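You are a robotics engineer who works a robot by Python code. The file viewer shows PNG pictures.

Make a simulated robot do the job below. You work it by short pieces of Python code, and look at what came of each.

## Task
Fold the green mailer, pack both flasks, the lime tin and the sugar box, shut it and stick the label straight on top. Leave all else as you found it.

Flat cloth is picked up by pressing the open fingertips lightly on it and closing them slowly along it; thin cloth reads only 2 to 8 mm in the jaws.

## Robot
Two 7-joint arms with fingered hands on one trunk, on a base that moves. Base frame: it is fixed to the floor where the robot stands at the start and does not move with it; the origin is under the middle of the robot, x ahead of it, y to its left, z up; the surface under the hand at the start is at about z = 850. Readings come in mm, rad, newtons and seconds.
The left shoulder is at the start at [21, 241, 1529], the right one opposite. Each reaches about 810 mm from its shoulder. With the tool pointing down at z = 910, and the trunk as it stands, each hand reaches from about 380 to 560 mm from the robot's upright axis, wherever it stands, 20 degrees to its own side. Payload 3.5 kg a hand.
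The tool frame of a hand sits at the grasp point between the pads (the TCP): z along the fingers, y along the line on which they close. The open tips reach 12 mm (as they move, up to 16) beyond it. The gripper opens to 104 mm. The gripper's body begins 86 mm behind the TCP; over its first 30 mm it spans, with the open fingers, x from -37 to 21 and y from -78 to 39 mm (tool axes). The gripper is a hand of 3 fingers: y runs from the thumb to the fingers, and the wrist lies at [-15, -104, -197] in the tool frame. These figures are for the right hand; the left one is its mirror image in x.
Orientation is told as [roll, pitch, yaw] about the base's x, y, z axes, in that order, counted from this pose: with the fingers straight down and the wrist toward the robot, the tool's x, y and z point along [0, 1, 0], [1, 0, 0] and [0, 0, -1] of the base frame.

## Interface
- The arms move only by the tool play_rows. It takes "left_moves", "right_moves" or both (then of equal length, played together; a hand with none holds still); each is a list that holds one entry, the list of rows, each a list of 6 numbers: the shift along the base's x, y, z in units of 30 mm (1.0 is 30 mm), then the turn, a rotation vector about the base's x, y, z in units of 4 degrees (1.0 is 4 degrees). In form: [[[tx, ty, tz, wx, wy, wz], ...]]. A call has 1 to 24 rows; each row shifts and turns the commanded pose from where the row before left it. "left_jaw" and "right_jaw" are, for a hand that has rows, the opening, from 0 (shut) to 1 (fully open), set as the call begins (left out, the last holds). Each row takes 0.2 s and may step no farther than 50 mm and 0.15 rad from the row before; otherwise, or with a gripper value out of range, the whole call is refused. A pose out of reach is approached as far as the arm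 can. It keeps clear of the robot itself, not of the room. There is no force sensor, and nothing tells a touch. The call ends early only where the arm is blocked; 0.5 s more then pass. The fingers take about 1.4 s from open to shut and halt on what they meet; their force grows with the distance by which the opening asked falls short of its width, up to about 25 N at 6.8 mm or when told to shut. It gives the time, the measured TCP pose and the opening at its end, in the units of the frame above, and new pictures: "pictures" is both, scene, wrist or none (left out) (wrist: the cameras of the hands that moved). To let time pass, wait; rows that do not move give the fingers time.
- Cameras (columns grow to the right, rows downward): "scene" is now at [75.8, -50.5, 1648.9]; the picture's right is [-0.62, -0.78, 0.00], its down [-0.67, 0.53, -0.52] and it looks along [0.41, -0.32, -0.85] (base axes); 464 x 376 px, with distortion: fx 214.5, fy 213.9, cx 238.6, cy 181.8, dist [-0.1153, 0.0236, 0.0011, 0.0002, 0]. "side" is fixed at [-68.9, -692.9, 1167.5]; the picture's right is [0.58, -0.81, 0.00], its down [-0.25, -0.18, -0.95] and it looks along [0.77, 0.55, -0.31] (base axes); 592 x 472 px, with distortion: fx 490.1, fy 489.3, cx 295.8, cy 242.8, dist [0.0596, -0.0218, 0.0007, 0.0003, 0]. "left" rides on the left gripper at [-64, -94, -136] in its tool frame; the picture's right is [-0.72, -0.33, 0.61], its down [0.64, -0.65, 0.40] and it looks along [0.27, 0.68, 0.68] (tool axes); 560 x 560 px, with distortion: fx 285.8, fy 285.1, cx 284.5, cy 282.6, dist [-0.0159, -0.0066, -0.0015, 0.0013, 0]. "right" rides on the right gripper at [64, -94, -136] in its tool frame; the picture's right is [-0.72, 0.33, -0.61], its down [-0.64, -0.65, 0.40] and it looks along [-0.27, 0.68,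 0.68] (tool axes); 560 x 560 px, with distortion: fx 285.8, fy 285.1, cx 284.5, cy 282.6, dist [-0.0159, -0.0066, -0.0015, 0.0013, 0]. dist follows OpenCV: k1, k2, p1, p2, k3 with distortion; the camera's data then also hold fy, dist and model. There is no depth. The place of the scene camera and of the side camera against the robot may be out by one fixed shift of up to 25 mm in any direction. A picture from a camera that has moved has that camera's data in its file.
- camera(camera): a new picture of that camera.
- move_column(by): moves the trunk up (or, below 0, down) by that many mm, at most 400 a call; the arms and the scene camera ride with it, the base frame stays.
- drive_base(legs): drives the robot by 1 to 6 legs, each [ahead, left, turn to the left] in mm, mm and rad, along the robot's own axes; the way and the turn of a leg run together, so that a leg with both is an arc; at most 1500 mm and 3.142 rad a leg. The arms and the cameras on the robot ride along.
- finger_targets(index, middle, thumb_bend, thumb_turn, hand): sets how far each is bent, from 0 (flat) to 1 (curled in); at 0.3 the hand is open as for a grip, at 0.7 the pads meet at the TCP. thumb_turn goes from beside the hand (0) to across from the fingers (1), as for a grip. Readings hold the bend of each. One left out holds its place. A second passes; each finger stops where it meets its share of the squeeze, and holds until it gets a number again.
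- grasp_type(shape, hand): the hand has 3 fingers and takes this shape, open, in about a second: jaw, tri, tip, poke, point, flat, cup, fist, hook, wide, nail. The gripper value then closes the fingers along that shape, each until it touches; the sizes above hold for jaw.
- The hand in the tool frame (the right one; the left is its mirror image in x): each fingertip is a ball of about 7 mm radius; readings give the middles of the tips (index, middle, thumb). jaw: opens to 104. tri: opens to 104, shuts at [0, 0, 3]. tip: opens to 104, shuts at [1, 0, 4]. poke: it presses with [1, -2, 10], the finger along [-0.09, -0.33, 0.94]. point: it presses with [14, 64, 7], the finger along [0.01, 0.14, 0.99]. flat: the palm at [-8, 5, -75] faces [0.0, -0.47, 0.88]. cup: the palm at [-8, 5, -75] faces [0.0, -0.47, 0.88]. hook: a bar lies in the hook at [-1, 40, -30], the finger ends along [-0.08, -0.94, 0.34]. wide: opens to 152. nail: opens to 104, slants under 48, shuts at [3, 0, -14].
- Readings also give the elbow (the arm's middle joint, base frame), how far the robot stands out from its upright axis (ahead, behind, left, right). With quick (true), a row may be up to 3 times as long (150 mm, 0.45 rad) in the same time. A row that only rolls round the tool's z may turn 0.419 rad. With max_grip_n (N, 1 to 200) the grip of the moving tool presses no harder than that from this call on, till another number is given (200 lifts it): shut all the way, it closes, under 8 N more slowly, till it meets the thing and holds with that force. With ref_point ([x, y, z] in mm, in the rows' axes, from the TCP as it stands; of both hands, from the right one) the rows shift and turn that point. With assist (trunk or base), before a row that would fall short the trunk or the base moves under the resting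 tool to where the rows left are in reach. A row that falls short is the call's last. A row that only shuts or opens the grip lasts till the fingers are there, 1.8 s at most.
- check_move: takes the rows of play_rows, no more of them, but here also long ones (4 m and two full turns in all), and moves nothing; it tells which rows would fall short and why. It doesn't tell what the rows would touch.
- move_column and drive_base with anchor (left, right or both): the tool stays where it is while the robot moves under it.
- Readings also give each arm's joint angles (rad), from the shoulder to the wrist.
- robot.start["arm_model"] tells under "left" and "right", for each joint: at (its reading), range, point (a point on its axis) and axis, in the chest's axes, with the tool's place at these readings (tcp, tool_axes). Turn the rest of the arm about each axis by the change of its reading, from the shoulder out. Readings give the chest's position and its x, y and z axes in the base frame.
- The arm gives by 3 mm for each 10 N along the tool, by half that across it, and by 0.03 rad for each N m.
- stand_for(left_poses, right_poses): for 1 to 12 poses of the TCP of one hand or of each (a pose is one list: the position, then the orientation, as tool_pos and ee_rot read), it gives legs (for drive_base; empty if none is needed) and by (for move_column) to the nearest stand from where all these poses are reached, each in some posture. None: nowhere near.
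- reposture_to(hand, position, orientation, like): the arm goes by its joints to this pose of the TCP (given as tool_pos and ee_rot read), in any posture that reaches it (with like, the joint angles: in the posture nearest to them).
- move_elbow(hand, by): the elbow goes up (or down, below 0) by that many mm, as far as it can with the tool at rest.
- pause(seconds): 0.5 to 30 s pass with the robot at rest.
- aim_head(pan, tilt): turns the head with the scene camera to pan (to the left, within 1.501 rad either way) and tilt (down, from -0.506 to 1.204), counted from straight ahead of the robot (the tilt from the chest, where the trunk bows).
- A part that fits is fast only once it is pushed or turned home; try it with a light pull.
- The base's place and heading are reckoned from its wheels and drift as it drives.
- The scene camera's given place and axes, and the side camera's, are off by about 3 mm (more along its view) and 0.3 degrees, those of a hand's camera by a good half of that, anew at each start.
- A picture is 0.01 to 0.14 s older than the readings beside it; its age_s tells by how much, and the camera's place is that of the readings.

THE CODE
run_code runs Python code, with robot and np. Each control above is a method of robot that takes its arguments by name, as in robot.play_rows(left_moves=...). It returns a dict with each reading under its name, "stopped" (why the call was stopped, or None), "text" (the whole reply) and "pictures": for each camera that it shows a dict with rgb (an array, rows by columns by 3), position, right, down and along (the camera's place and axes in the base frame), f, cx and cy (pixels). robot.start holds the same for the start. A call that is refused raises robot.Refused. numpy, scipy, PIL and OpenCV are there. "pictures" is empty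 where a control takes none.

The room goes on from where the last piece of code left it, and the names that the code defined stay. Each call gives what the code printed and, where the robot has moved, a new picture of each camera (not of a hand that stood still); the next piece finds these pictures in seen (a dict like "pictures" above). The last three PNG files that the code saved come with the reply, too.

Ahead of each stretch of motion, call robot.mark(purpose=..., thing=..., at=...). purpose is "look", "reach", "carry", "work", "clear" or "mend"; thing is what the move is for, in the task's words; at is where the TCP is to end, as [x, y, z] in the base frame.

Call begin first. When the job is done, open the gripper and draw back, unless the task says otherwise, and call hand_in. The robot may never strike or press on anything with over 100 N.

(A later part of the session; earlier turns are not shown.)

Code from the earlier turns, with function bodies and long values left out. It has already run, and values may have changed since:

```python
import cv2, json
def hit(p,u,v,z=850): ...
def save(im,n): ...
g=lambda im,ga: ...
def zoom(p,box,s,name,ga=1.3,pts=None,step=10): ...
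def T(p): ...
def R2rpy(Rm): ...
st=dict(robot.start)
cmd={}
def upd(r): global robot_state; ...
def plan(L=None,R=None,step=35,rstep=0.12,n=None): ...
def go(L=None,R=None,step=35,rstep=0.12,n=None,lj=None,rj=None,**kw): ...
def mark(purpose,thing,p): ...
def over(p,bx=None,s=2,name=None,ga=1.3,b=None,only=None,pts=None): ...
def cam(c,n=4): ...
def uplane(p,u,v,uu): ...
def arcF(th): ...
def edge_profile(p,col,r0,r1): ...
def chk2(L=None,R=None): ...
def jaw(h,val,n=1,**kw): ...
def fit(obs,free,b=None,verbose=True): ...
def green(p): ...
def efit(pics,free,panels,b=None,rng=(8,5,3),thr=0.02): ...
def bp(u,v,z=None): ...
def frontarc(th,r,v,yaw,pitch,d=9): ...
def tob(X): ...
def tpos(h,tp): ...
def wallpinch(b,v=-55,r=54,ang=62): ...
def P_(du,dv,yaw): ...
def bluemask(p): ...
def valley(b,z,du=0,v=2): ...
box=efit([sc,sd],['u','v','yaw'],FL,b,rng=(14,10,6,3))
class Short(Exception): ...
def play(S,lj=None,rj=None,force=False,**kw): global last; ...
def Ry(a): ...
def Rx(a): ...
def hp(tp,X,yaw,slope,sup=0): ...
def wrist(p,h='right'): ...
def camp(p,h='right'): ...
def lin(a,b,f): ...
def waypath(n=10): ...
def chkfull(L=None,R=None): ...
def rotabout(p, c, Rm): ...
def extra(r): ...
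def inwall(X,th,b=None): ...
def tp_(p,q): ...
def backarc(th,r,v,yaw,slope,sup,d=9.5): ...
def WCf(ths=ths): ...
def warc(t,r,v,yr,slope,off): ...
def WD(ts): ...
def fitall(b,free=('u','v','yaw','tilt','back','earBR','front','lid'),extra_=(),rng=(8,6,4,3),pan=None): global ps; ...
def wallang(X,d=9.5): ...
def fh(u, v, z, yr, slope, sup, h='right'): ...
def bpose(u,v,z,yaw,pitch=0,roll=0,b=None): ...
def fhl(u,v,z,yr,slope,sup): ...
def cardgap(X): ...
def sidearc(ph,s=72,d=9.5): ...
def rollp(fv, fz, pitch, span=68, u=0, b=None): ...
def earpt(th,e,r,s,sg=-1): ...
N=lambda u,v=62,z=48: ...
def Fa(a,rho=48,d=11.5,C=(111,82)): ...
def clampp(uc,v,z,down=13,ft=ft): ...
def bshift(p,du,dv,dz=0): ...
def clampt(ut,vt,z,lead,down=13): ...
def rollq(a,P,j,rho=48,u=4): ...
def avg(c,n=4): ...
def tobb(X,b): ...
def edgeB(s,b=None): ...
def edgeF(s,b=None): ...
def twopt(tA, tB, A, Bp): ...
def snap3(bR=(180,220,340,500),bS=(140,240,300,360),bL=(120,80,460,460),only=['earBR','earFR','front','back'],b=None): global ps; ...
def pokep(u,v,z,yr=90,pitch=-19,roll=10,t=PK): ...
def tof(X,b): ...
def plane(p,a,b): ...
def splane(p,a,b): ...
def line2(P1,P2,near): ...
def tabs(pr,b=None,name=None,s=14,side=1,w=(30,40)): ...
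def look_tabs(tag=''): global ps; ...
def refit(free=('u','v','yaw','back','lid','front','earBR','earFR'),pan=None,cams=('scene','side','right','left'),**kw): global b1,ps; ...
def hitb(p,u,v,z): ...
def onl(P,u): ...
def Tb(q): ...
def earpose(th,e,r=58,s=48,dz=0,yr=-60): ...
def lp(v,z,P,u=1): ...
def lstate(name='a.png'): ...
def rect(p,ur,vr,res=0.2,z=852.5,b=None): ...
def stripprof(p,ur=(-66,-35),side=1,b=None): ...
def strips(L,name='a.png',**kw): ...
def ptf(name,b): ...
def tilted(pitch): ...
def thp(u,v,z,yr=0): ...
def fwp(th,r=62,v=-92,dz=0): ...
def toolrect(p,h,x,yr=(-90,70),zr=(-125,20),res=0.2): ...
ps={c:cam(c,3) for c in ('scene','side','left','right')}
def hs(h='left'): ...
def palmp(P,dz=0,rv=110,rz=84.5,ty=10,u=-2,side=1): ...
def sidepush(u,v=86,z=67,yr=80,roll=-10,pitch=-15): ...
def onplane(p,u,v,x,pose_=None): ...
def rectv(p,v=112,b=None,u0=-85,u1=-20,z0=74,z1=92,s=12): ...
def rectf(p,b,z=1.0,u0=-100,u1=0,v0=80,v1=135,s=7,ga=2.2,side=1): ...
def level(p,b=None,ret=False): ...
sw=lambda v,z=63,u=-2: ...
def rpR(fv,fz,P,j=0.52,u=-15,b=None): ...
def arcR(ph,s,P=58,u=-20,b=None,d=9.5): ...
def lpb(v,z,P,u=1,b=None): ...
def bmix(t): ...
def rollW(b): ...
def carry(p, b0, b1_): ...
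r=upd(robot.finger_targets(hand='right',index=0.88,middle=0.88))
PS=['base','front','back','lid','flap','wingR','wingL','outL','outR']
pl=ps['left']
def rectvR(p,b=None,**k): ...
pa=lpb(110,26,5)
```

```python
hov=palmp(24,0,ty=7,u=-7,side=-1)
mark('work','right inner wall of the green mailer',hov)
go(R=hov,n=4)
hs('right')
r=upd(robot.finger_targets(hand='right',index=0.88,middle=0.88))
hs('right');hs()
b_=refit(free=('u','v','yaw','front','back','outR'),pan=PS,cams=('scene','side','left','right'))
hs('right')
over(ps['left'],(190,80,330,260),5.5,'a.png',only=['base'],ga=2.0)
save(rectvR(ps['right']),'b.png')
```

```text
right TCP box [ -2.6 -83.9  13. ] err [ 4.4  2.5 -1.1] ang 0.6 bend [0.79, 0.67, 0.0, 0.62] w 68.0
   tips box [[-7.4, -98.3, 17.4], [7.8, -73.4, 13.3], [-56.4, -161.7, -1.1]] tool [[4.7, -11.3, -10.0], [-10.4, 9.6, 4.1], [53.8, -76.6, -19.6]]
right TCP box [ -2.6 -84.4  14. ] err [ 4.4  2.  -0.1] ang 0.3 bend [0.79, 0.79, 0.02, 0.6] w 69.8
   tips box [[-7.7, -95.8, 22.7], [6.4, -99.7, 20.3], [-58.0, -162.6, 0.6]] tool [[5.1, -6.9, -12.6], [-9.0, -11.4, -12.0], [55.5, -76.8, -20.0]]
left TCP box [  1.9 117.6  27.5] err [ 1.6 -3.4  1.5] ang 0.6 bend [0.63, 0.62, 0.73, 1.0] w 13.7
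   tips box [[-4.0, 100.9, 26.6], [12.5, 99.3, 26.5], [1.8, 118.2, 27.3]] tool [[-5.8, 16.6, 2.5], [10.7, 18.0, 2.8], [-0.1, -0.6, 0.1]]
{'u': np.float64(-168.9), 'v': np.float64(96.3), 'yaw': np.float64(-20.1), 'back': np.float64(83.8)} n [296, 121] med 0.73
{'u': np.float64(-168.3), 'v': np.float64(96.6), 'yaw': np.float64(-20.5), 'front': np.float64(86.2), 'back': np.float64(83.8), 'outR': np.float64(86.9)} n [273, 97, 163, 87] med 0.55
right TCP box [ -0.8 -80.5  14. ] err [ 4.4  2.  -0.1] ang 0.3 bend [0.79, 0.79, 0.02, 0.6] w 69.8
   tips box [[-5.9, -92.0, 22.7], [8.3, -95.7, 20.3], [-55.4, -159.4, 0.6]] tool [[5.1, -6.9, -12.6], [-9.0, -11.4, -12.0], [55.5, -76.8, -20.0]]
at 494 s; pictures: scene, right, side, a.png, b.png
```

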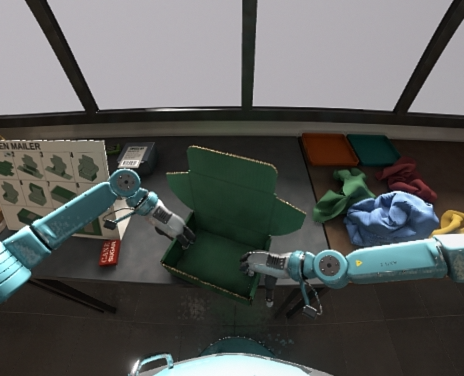

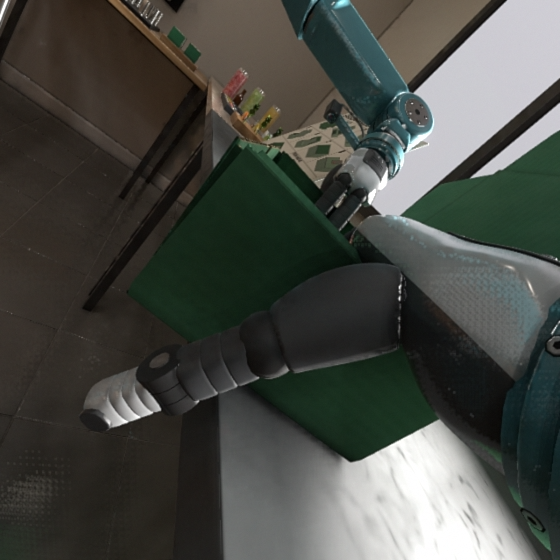

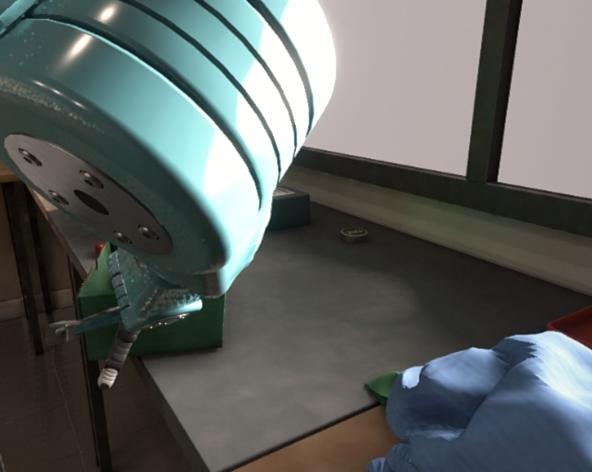

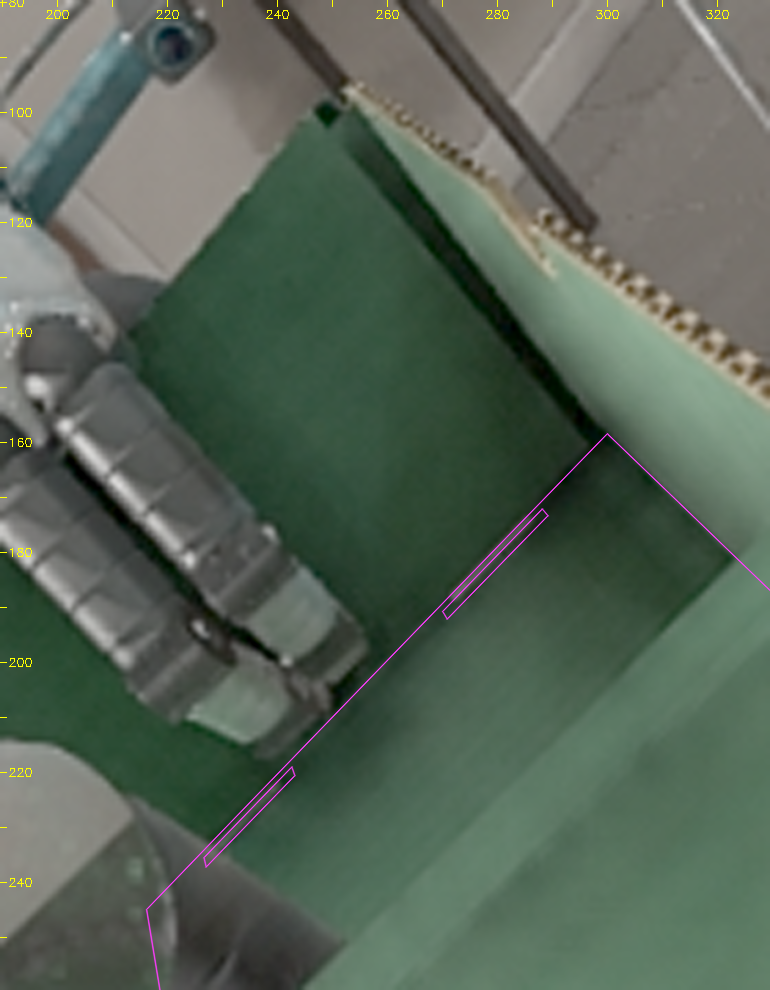

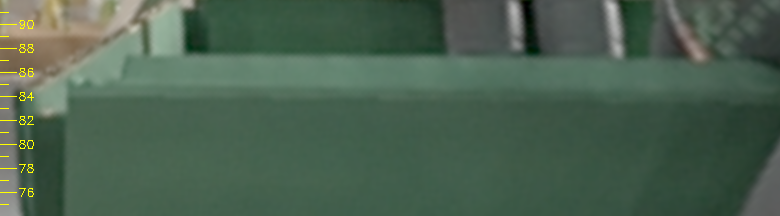

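```python
a0=zoom(cam('left',8),(215,150,310,250),5.5,None,ga=2.4)
p=bshift(cmd['right'],0,-4,-11)
go(R=p,n=4)
hs('right')
b_=refit(free=('u','v','yaw','front','back','outR'),pan=PS,cams=('scene','side','left','right'))
hs('right')
a1=zoom(cam('left',8),(215,150,310,250),5.5,None,ga=2.4)
save(np.hstack([a0,a1]),'a.png')
r1=ps['right'];save(rectvR(r1),'b.png')
```

```text
right TCP box [ -1.5 -81.9   7.6] err [3.8 4.6 4.5] ang 0.6 bend [0.81, 0.79, 0.02, 0.6] w 69.9
   tips box [[-7.2, -95.5, 21.7], [8.0, -97.1, 14.8], [-55.7, -161.0, -6.0]] tool [[5.8, -6.6, -18.5], [-9.3, -11.1, -12.8], [55.5, -76.8, -20.0]]
{'u': np.float64(-168.6), 'v': np.float64(93.7), 'yaw': np.float64(-20.8), 'back': np.float64(84.9)} n [291, 117] med 0.77
{'u': np.float64(-168.8), 'v': np.float64(94.5), 'yaw': np.float64(-20.6), 'front': np.float64(85.7), 'back': np.float64(84.5), 'outR': np.float64(89.7)} n [285, 94, 123, 70] med 0.66
right TCP box [ -1.7 -79.7   7.6] err [3.8 4.6 4.5] ang 0.6 bend [0.81, 0.79, 0.02, 0.6] w 69.9
   tips box [[-7.4, -93.3, 21.7], [7.8, -94.9, 14.8], [-55.9, -158.8, -6.0]] tool [[5.8, -6.6, -18.5], [-9.3, -11.1, -12.8], [55.5, -76.8, -20.0]]
at 495 s; pictures: scene, right, side, a.png, b.png
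```

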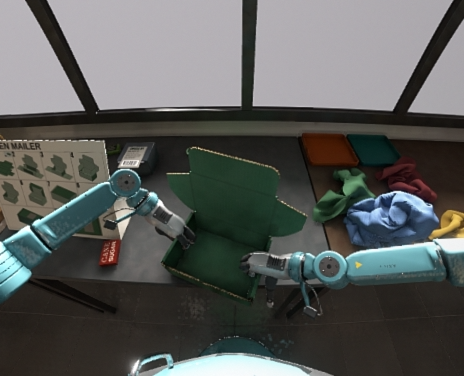

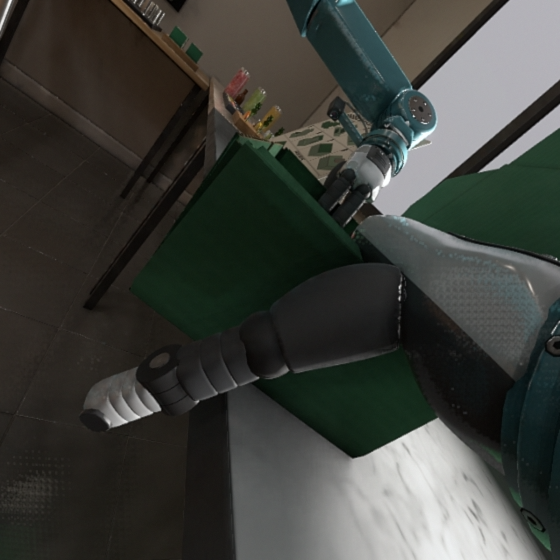

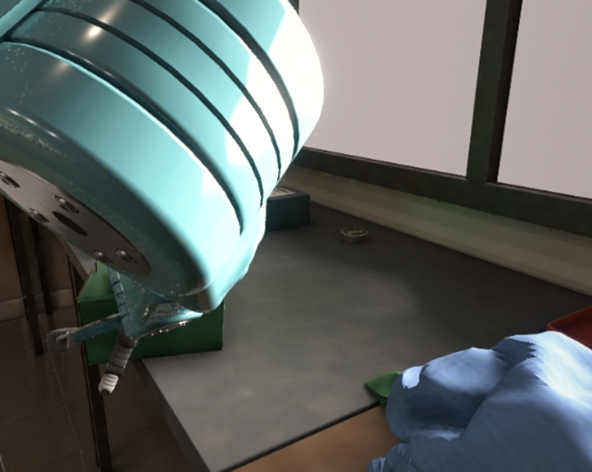

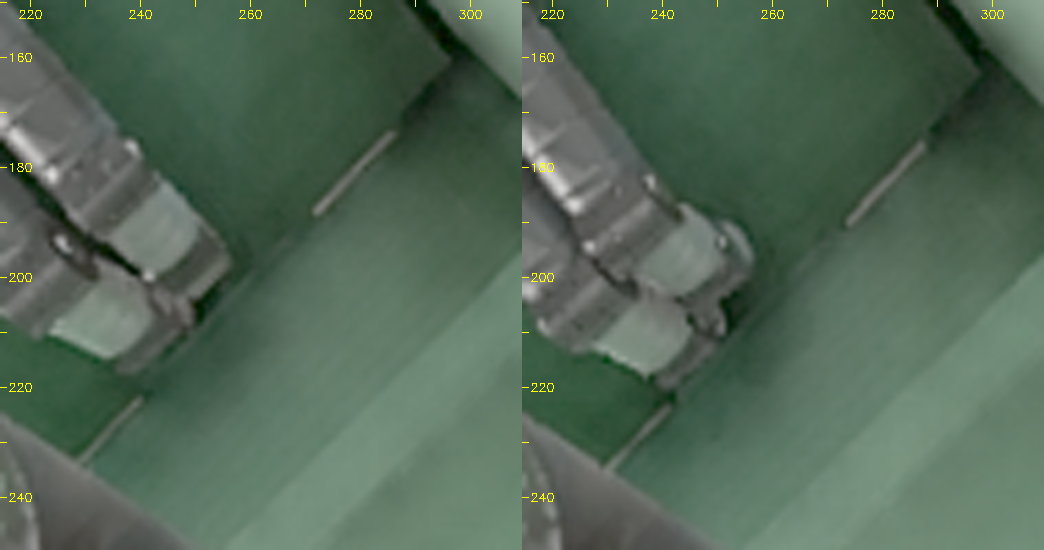

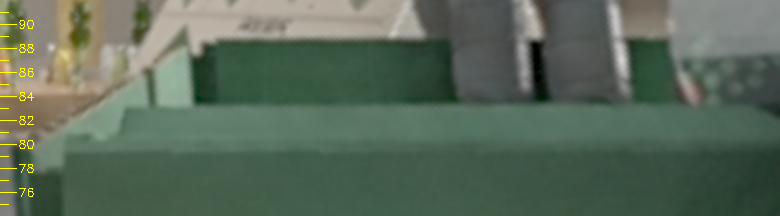

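```python
pl=cam('left',10)
def ridgeline(p,x0,x1,f,w=4):
    im=p['rgb'].astype(float);sc=im[...,0]-0.5*im[...,1];out=[]
    for x in range(x0,x1):
        y0=int(round(f(x)));ys=np.arange(y0-w,y0+w+1);c=sc[ys,x];c=np.clip(c-np.median(c),0,None)**2
        out.append((x,(ys*c).sum()/c.sum()))
    return out
for q in (ridgeline(pl,275,287,lambda x:190.5-(x-273.5)*1.05),ridgeline(pl,232,241,lambda x:235-(x-229.5)*1.0)):
    P_=np.array([tobb(T(hit(pl,x,y,853.7)),box) for x,y in q]);print(P_[:,0].min().round(),P_[:,0].max().round(),P_[:,1].mean().round(1),P_[:,1].std().round(2))
print(tobb(T(pl['position']),box).round());hs()
over(pl,(200,90,400,290),5,'a.png',only=['base','front','outR','outL'],ga=2.0)
```

```text
-51.0 -32.0 -99.2 0.29
30.0 45.0 -99.0 0.84
[-64. 228. 152.]
left TCP box [  0.7 123.5  27.2] err [ 1.3 -3.5  1.2] ang 0.5 bend [0.62, 0.62, 0.74, 1.0] w 13.3
   tips box [[-5.3, 104.8, 25.7], [11.5, 105.4, 26.1], [0.5, 122.5, 27.6]] tool [[-6.1, 18.4, 3.2], [10.7, 18.0, 2.8], [-0.2, 1.0, -0.3]]
at 495 s; pictures: a.png
```

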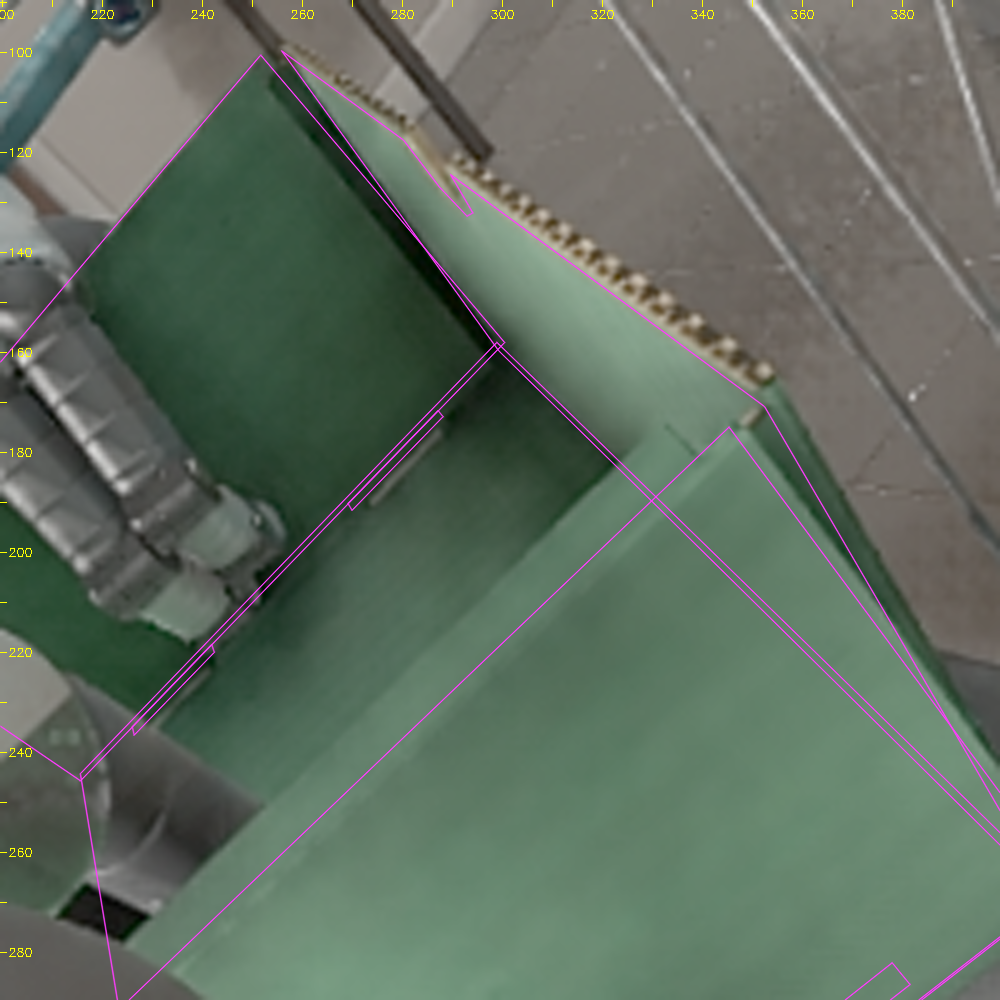

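```python
p=bshift(cmd['right'],0,-11,7)
go(R=[bshift(cmd['right'],0,-2,7),p],L=bshift(cmd['left'],0,4,0),n=6)
b_=refit(free=('u','v','yaw','front','back','outR'),pan=PS,cams=('scene','side','left','right'))
hs('right');hs()
a2=zoom(cam('left',8),(215,150,310,250),5.5,None,ga=2.4)
save(np.hstack([a1,a2]),'a.png')
r2=ps['right'];save(np.vstack([rectvR(r1),rectvR(r2)]),'b.png')
```

```text
{'u': np.float64(-169.8), 'v': np.float64(91.8), 'yaw': np.float64(-20.3), 'back': np.float64(85.0)} n [289, 112] med 0.74
{'u': np.float64(-171.3), 'v': np.float64(91.4), 'yaw': np.float64(-20.4), 'front': np.float64(85.4), 'back': np.float64(84.4), 'outR': np.float64(91.1)} n [280, 90, 125, 100] med 0.54
right TCP box [  0.2 -86.4   8.8] err [ 4.7  5.2 -1.3] ang 0.5 bend [0.81, 0.79, 0.02, 0.6] w 71.2
   tips box [[-5.8, -100.2, 25.3], [9.2, -101.1, 15.9], [-54.6, -165.2, -3.9]] tool [[6.0, -6.0, -20.7], [-8.9, -10.7, -12.4], [55.5, -76.8, -20.0]]
left TCP box [  2.3 126.2  27. ] err [ 1.2 -8.5  1. ] ang 0.9 bend [0.61, 0.61, 0.73, 1.0] w 12.6
   tips box [[-3.6, 106.6, 24.8], [12.7, 106.7, 25.7], [1.7, 125.1, 26.6]] tool [[-6.0, 19.3, 4.1], [10.3, 19.3, 3.3], [-0.6, 1.1, 0.5]]
at 497 s; pictures: scene, right, side, a.png, b.png
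```

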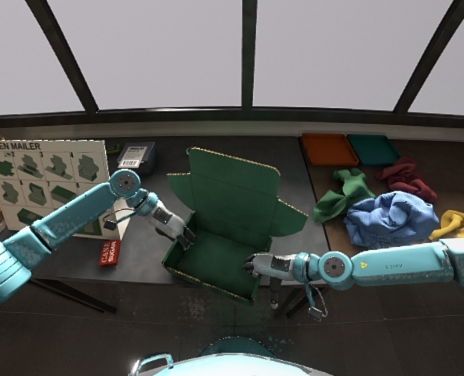

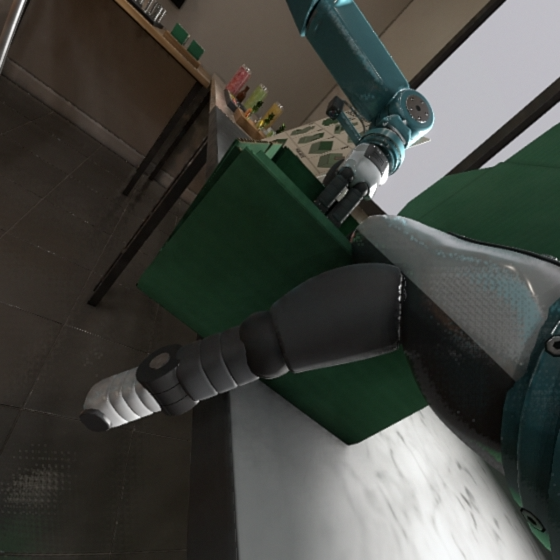

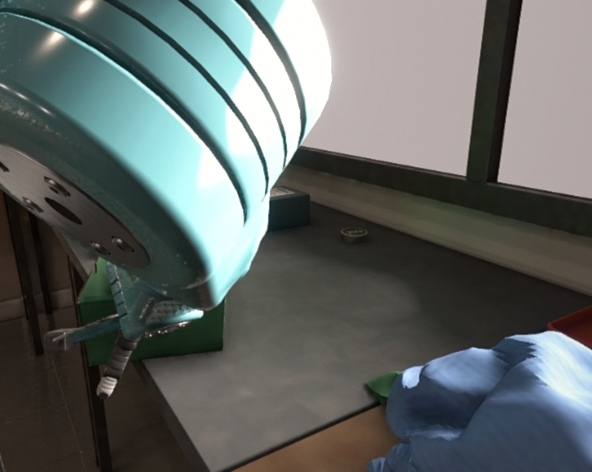

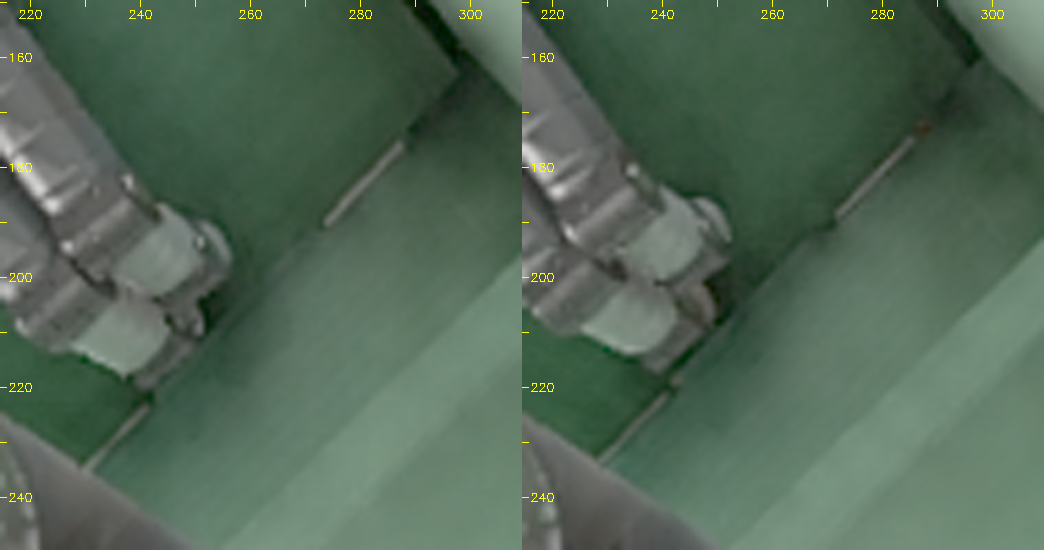

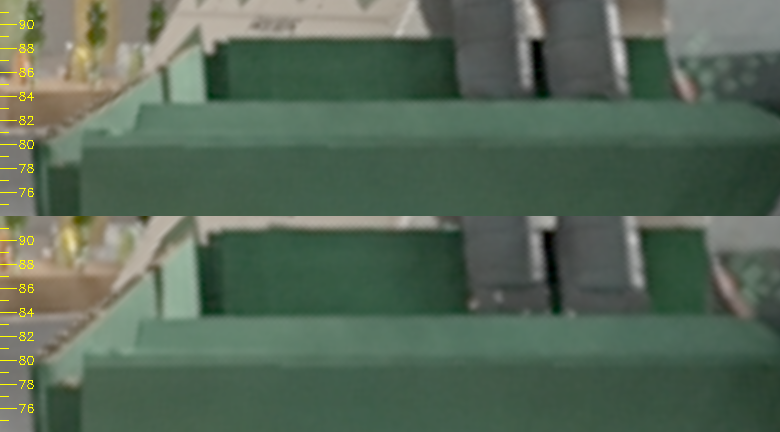

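```python
p=bshift(cmd['right'],0,0,-16)
go(R=p,n=5)
b_=refit(free=('u','v','yaw','front','back','outR'),pan=PS,cams=('scene','side','left','right'))
hs('right');hs()
a3=zoom(cam('left',8),(215,150,310,250),5.5,None,ga=2.4)
save(np.hstack([a2,a3]),'a.png')
r3=ps['right'];save(np.vstack([rectvR(r2),rectvR(r3)]),'b.png')
```

```text
{'u': np.float64(-169.9), 'v': np.float64(91.1), 'yaw': np.float64(-20.2), 'back': np.float64(84.6)} n [282, 137] med 0.81
{'u': np.float64(-170.7), 'v': np.float64(91.7), 'yaw': np.float64(-19.9), 'front': np.float64(85.0), 'back': np.float64(84.5), 'outR': np.float64(93.8)} n [278, 105, 103, 83] med 0.55
right TCP box [  0.1 -86.3   4.8] err [ 5.8  5.7 10.7] ang 1.5 bend [0.83, 0.79, 0.02, 0.6] w 72.3
   tips box [[-7.7, -100.2, 26.6], [8.1, -101.6, 12.5], [-55.6, -164.5, -7.7]] tool [[7.4, -4.3, -25.6], [-8.2, -11.1, -12.9], [55.5, -76.8, -20.0]]
left TCP box [  0.7 125.7  27. ] err [-1.  -8.6  1. ] ang 1.0 bend [0.6, 0.6, 0.74, 1.0] w 13.2
   tips box [[-5.5, 106.2, 24.9], [11.4, 104.3, 24.5], [0.4, 123.7, 27.8]] tool [[-6.1, 19.2, 4.0], [10.8, 20.9, 4.7], [-0.3, 2.0, -0.6]]
at 498 s; pictures: scene, right, side, a.png, b.png
```

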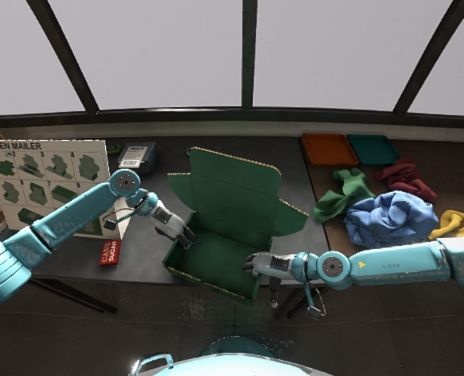

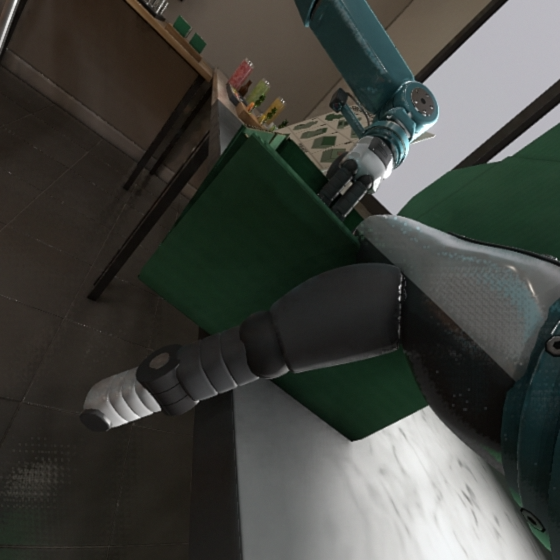

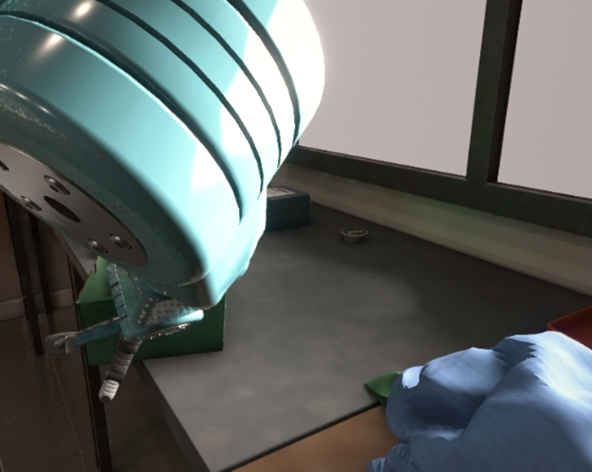

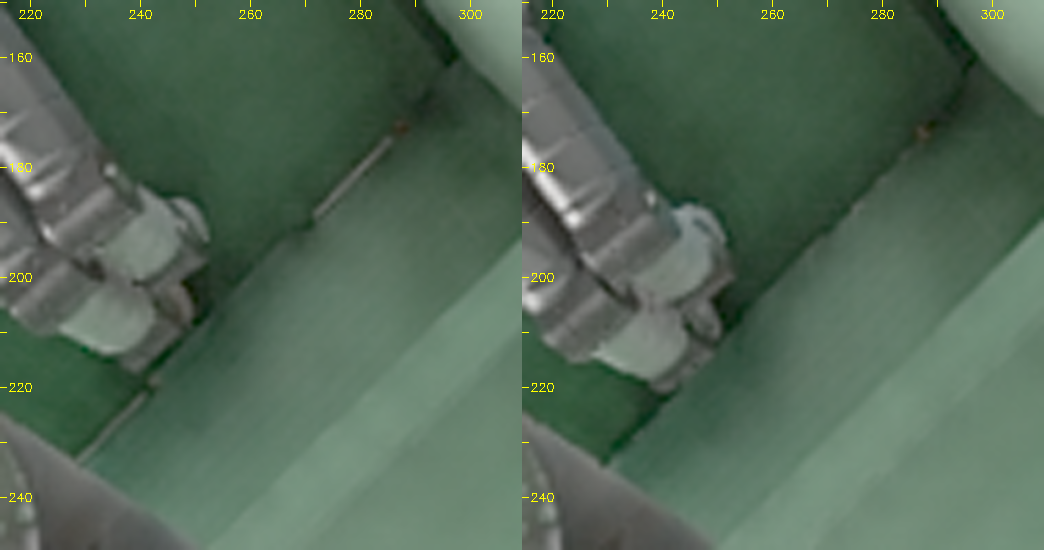

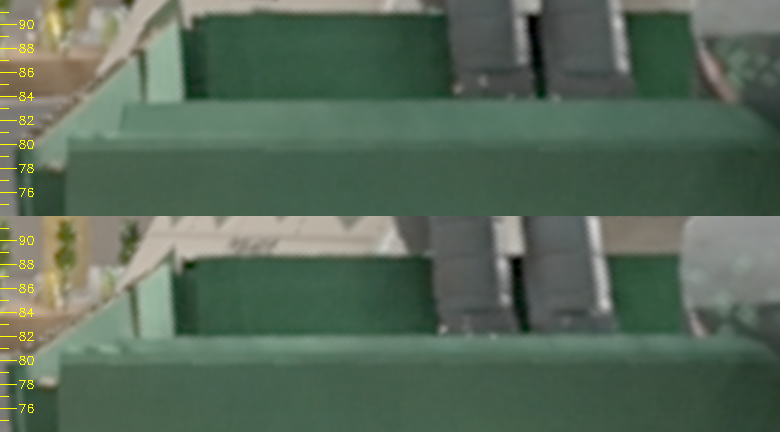

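```python
mark('clear','right inner wall of the green mailer',bpose(-2,-90,851.5+125,90,-12))
r=upd(robot.finger_targets(hand='right',index=0.74,middle=0.74))
c=cmd['right']
W=[bshift(c,3,9,16),bshift(c,3,9,34),bpose(-2,-88,851.5+80,90,-18),bpose(-4,-90,851.5+128,90,-12)]
S=plan(R=W,step=22);n=len(S['right'])
Lp=plan(L=bshift(cmd['left'],0,-5,0),n=2)['left'];S['left']=Lp+[Lp[-1]]*(n-2)
play(S)
b_=refit(free=('u','v','yaw','front','back','outR','outL'),pan=PS,cams=('scene','side','left','right'))
hs('right');hs()
a4=zoom(cam('left',8),(200,90,330,260),5,None,ga=2.4)
save(a4,'a.png')
save(cv2.resize(g(cam('right',8)['rgb'],2.0),None,fx=2,fy=2,interpolation=cv2.INTER_CUBIC),'b.png')
```

```text
{'u': np.float64(-166.4), 'v': np.float64(94.6), 'yaw': np.float64(-18.7), 'back': np.float64(84.6)} n [266, 285] med 0.73
{'u': np.float64(-166.2), 'v': np.float64(95.1), 'yaw': np.float64(-19.1), 'front': np.float64(84.9), 'back': np.float64(84.5), 'outR': np.float64(89.7), 'outL': np.float64(88.4)} n [258, 226, 122, 146] med 0.54
right TCP box [ -5.4 -92.1 127. ] err [ 3.1  2.4 -1. ] ang 0.4 bend [0.74, 0.74, 0.02, 0.6] w 76.5
   tips box [[-10.5, -94.9, 127.9], [5.0, -93.7, 129.0], [-62.4, -170.4, 130.0]] tool [[5.0, -2.6, -1.5], [-10.4, -0.9, -2.2], [55.5, -76.8, -20.0]]
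left TCP box [  0.9 122.5  25.9] err [ 0.4 -2.1 -0.1] ang 0.5 bend [0.63, 0.62, 0.73, 1.0] w 12.5
   tips box [[-5.8, 105.6, 24.7], [11.8, 105.3, 24.4], [1.3, 123.8, 25.1]] tool [[-6.4, 16.8, 2.6], [11.2, 16.8, 3.0], [0.4, -1.4, 0.7]]
at 502 s; pictures: scene, right, side, a.png, b.png
```

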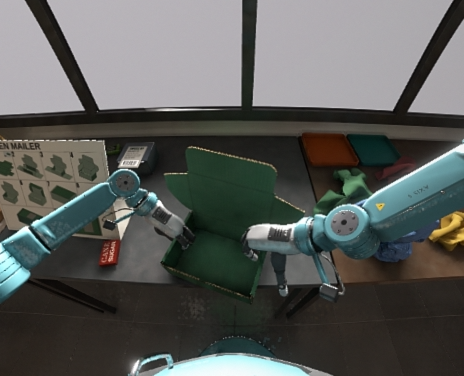

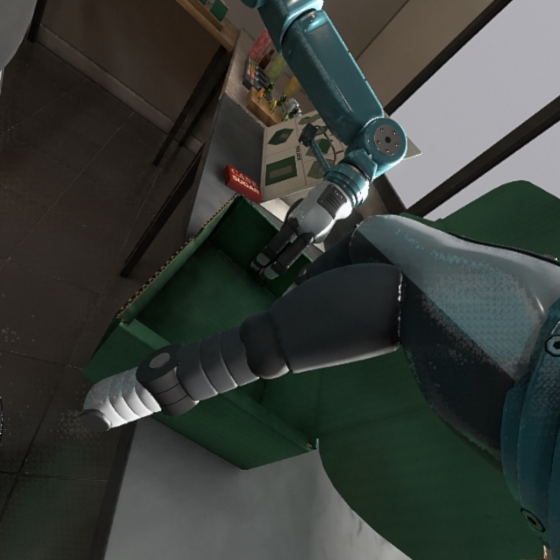

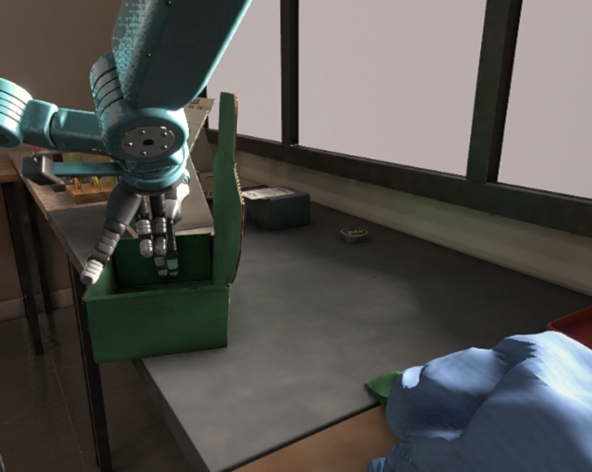

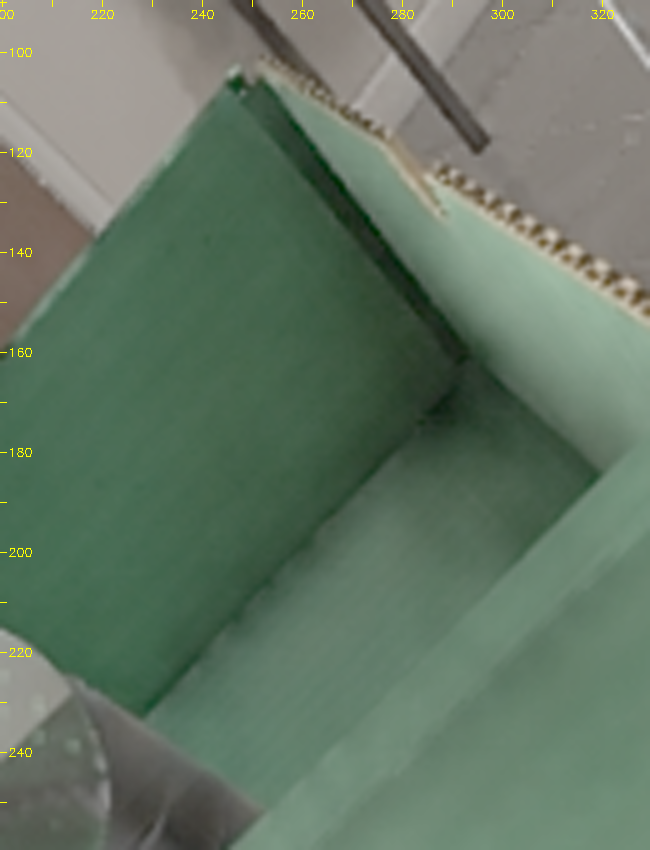

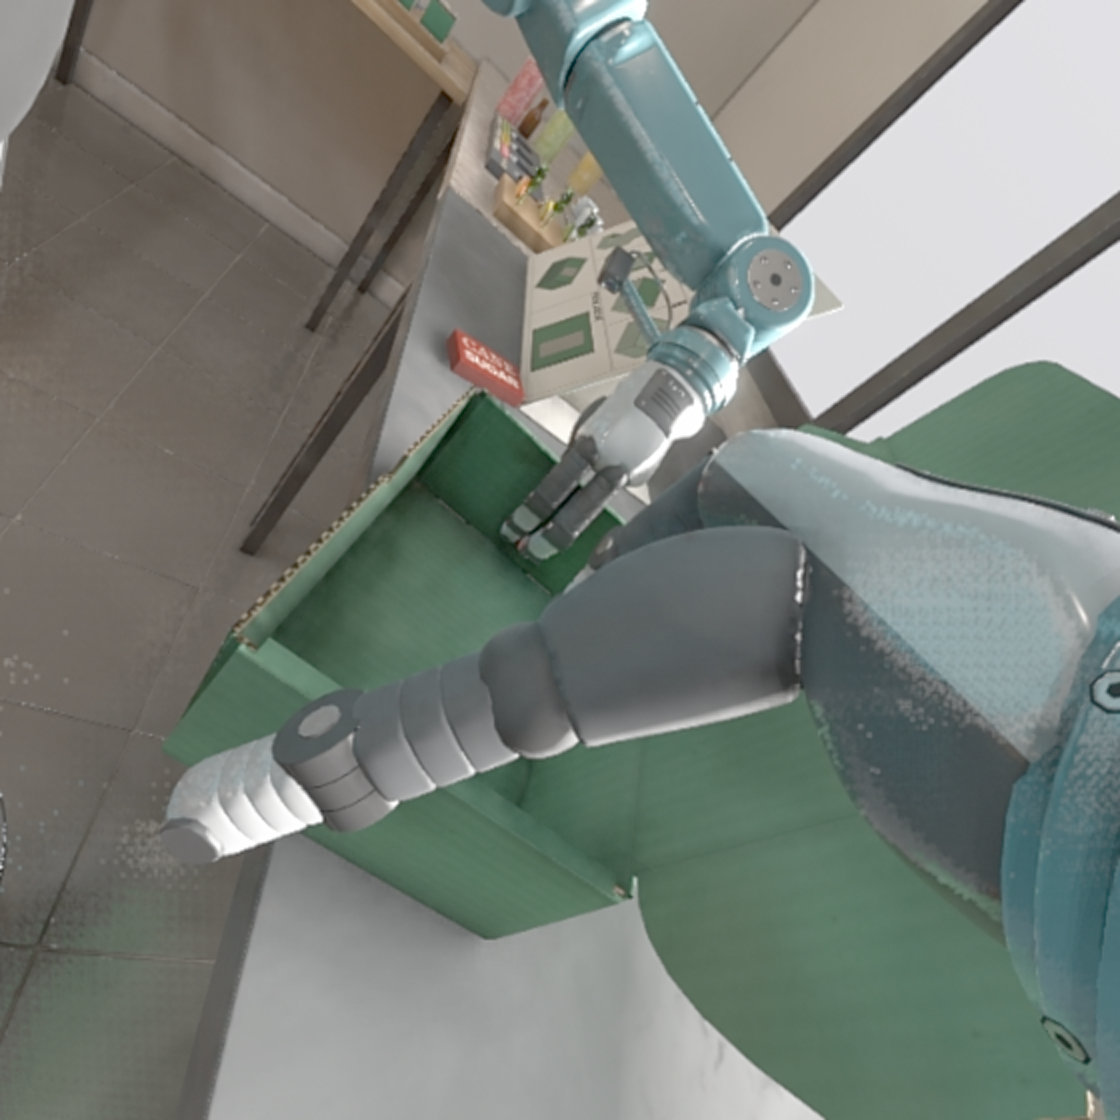

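```python
pr=cam('right',16)
print(tobb(T(pr['position']),box).round())
zoom(pr,(200,215,300,310),10,'a.png',ga=2.4)
pl=cam('left',10)
zoom(pl,(290,150,400,260),9,'b.png',ga=1.8)
zoom(pr,(105,305,185,385),12,'c.png',ga=1.8)
```

```text
[ -71. -213.  238.]
at 502 s; pictures: a.png, b.png, c.png
```

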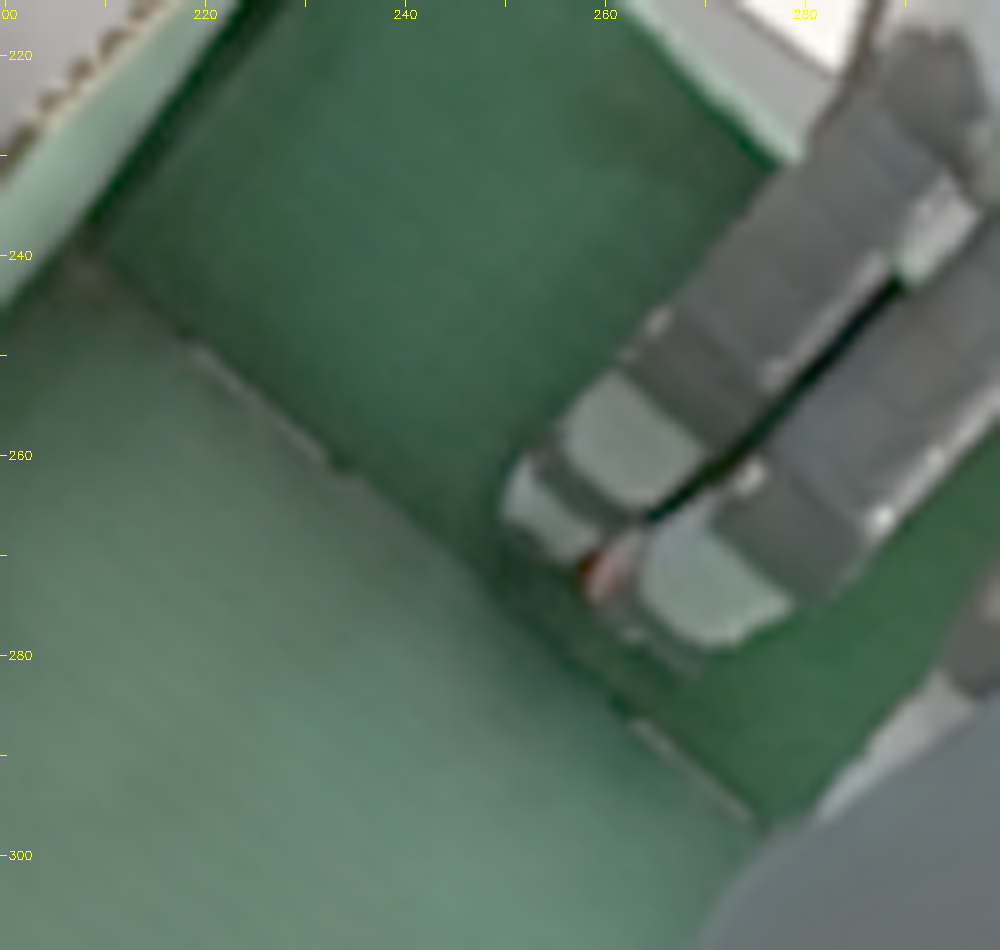

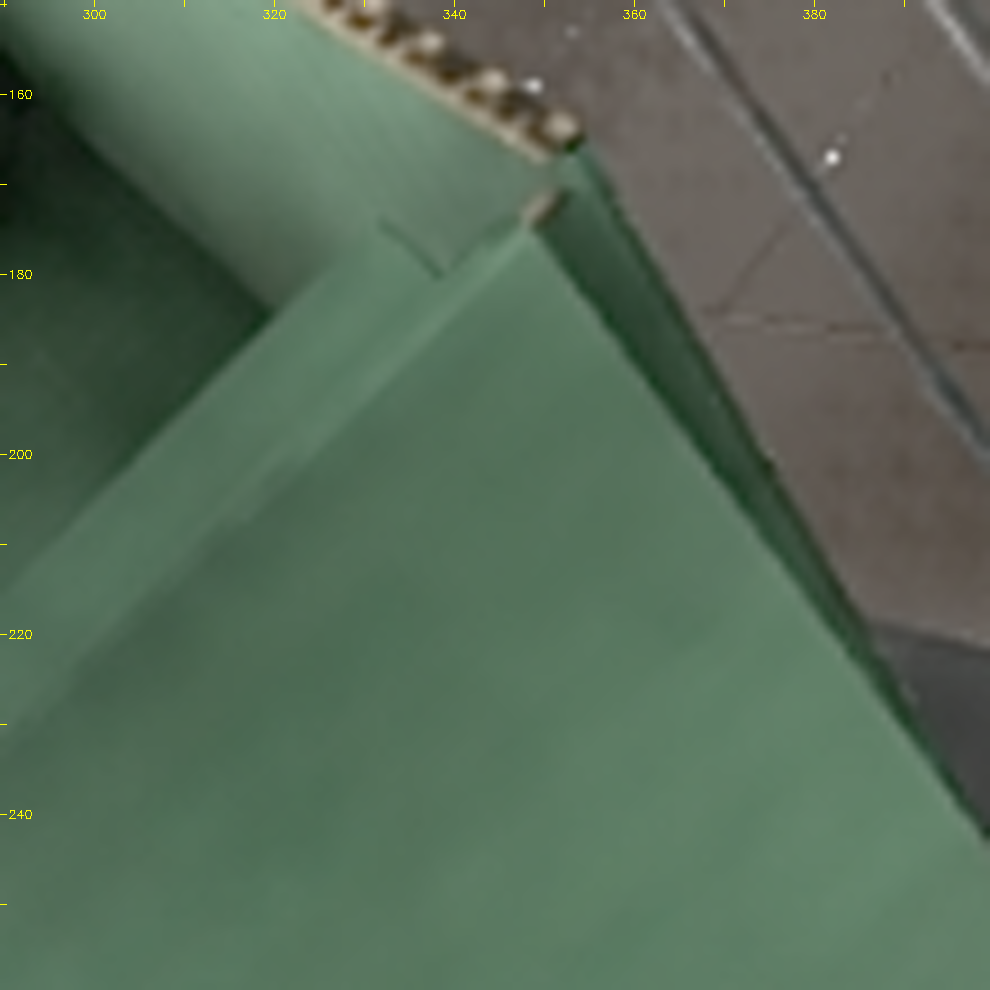

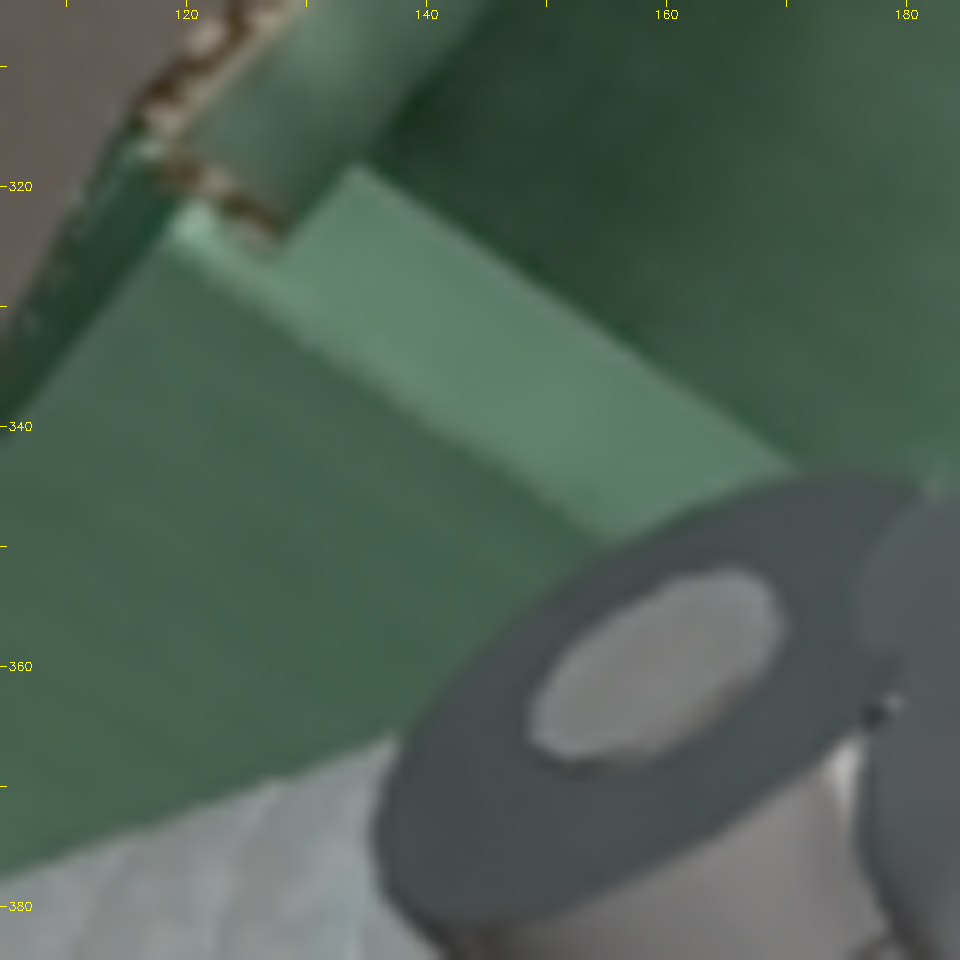

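```python
print([k for k in st])
def pr6(p): return [*map(float,p[0]),*map(float,R2rpy(p[1]))] if 'R2rpy' in globals() else None
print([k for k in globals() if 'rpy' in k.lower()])
print(robot.start['text'][:3000])
sc=cam('scene',10)
zoom(sc,(40,120,260,290),5,'a.png',ga=1.6)
```

```text
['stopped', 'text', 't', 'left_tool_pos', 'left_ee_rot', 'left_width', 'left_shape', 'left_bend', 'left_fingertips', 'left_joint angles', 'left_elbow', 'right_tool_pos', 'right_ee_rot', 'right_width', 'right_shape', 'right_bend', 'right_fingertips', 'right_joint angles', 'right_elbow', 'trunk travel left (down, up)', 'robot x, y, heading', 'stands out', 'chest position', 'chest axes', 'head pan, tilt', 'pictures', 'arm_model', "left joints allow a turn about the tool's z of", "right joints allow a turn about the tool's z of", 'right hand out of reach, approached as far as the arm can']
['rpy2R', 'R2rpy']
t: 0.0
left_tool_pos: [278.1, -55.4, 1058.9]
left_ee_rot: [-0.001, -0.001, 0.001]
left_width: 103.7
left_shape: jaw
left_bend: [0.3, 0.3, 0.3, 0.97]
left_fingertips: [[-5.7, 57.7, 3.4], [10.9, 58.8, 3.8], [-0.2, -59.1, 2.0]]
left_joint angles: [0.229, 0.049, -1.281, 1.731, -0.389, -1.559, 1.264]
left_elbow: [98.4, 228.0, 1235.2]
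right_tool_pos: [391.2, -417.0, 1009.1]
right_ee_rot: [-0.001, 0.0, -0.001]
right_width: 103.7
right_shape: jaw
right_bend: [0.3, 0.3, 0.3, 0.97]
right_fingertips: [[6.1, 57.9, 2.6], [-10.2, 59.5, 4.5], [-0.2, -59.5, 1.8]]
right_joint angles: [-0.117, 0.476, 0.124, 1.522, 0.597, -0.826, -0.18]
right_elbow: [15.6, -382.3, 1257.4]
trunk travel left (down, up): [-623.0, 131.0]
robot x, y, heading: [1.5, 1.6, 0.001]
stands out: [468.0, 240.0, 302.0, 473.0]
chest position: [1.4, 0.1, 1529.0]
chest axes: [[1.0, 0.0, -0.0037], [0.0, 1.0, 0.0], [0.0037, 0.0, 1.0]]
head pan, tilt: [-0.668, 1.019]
at 502 s; pictures: a.png
```

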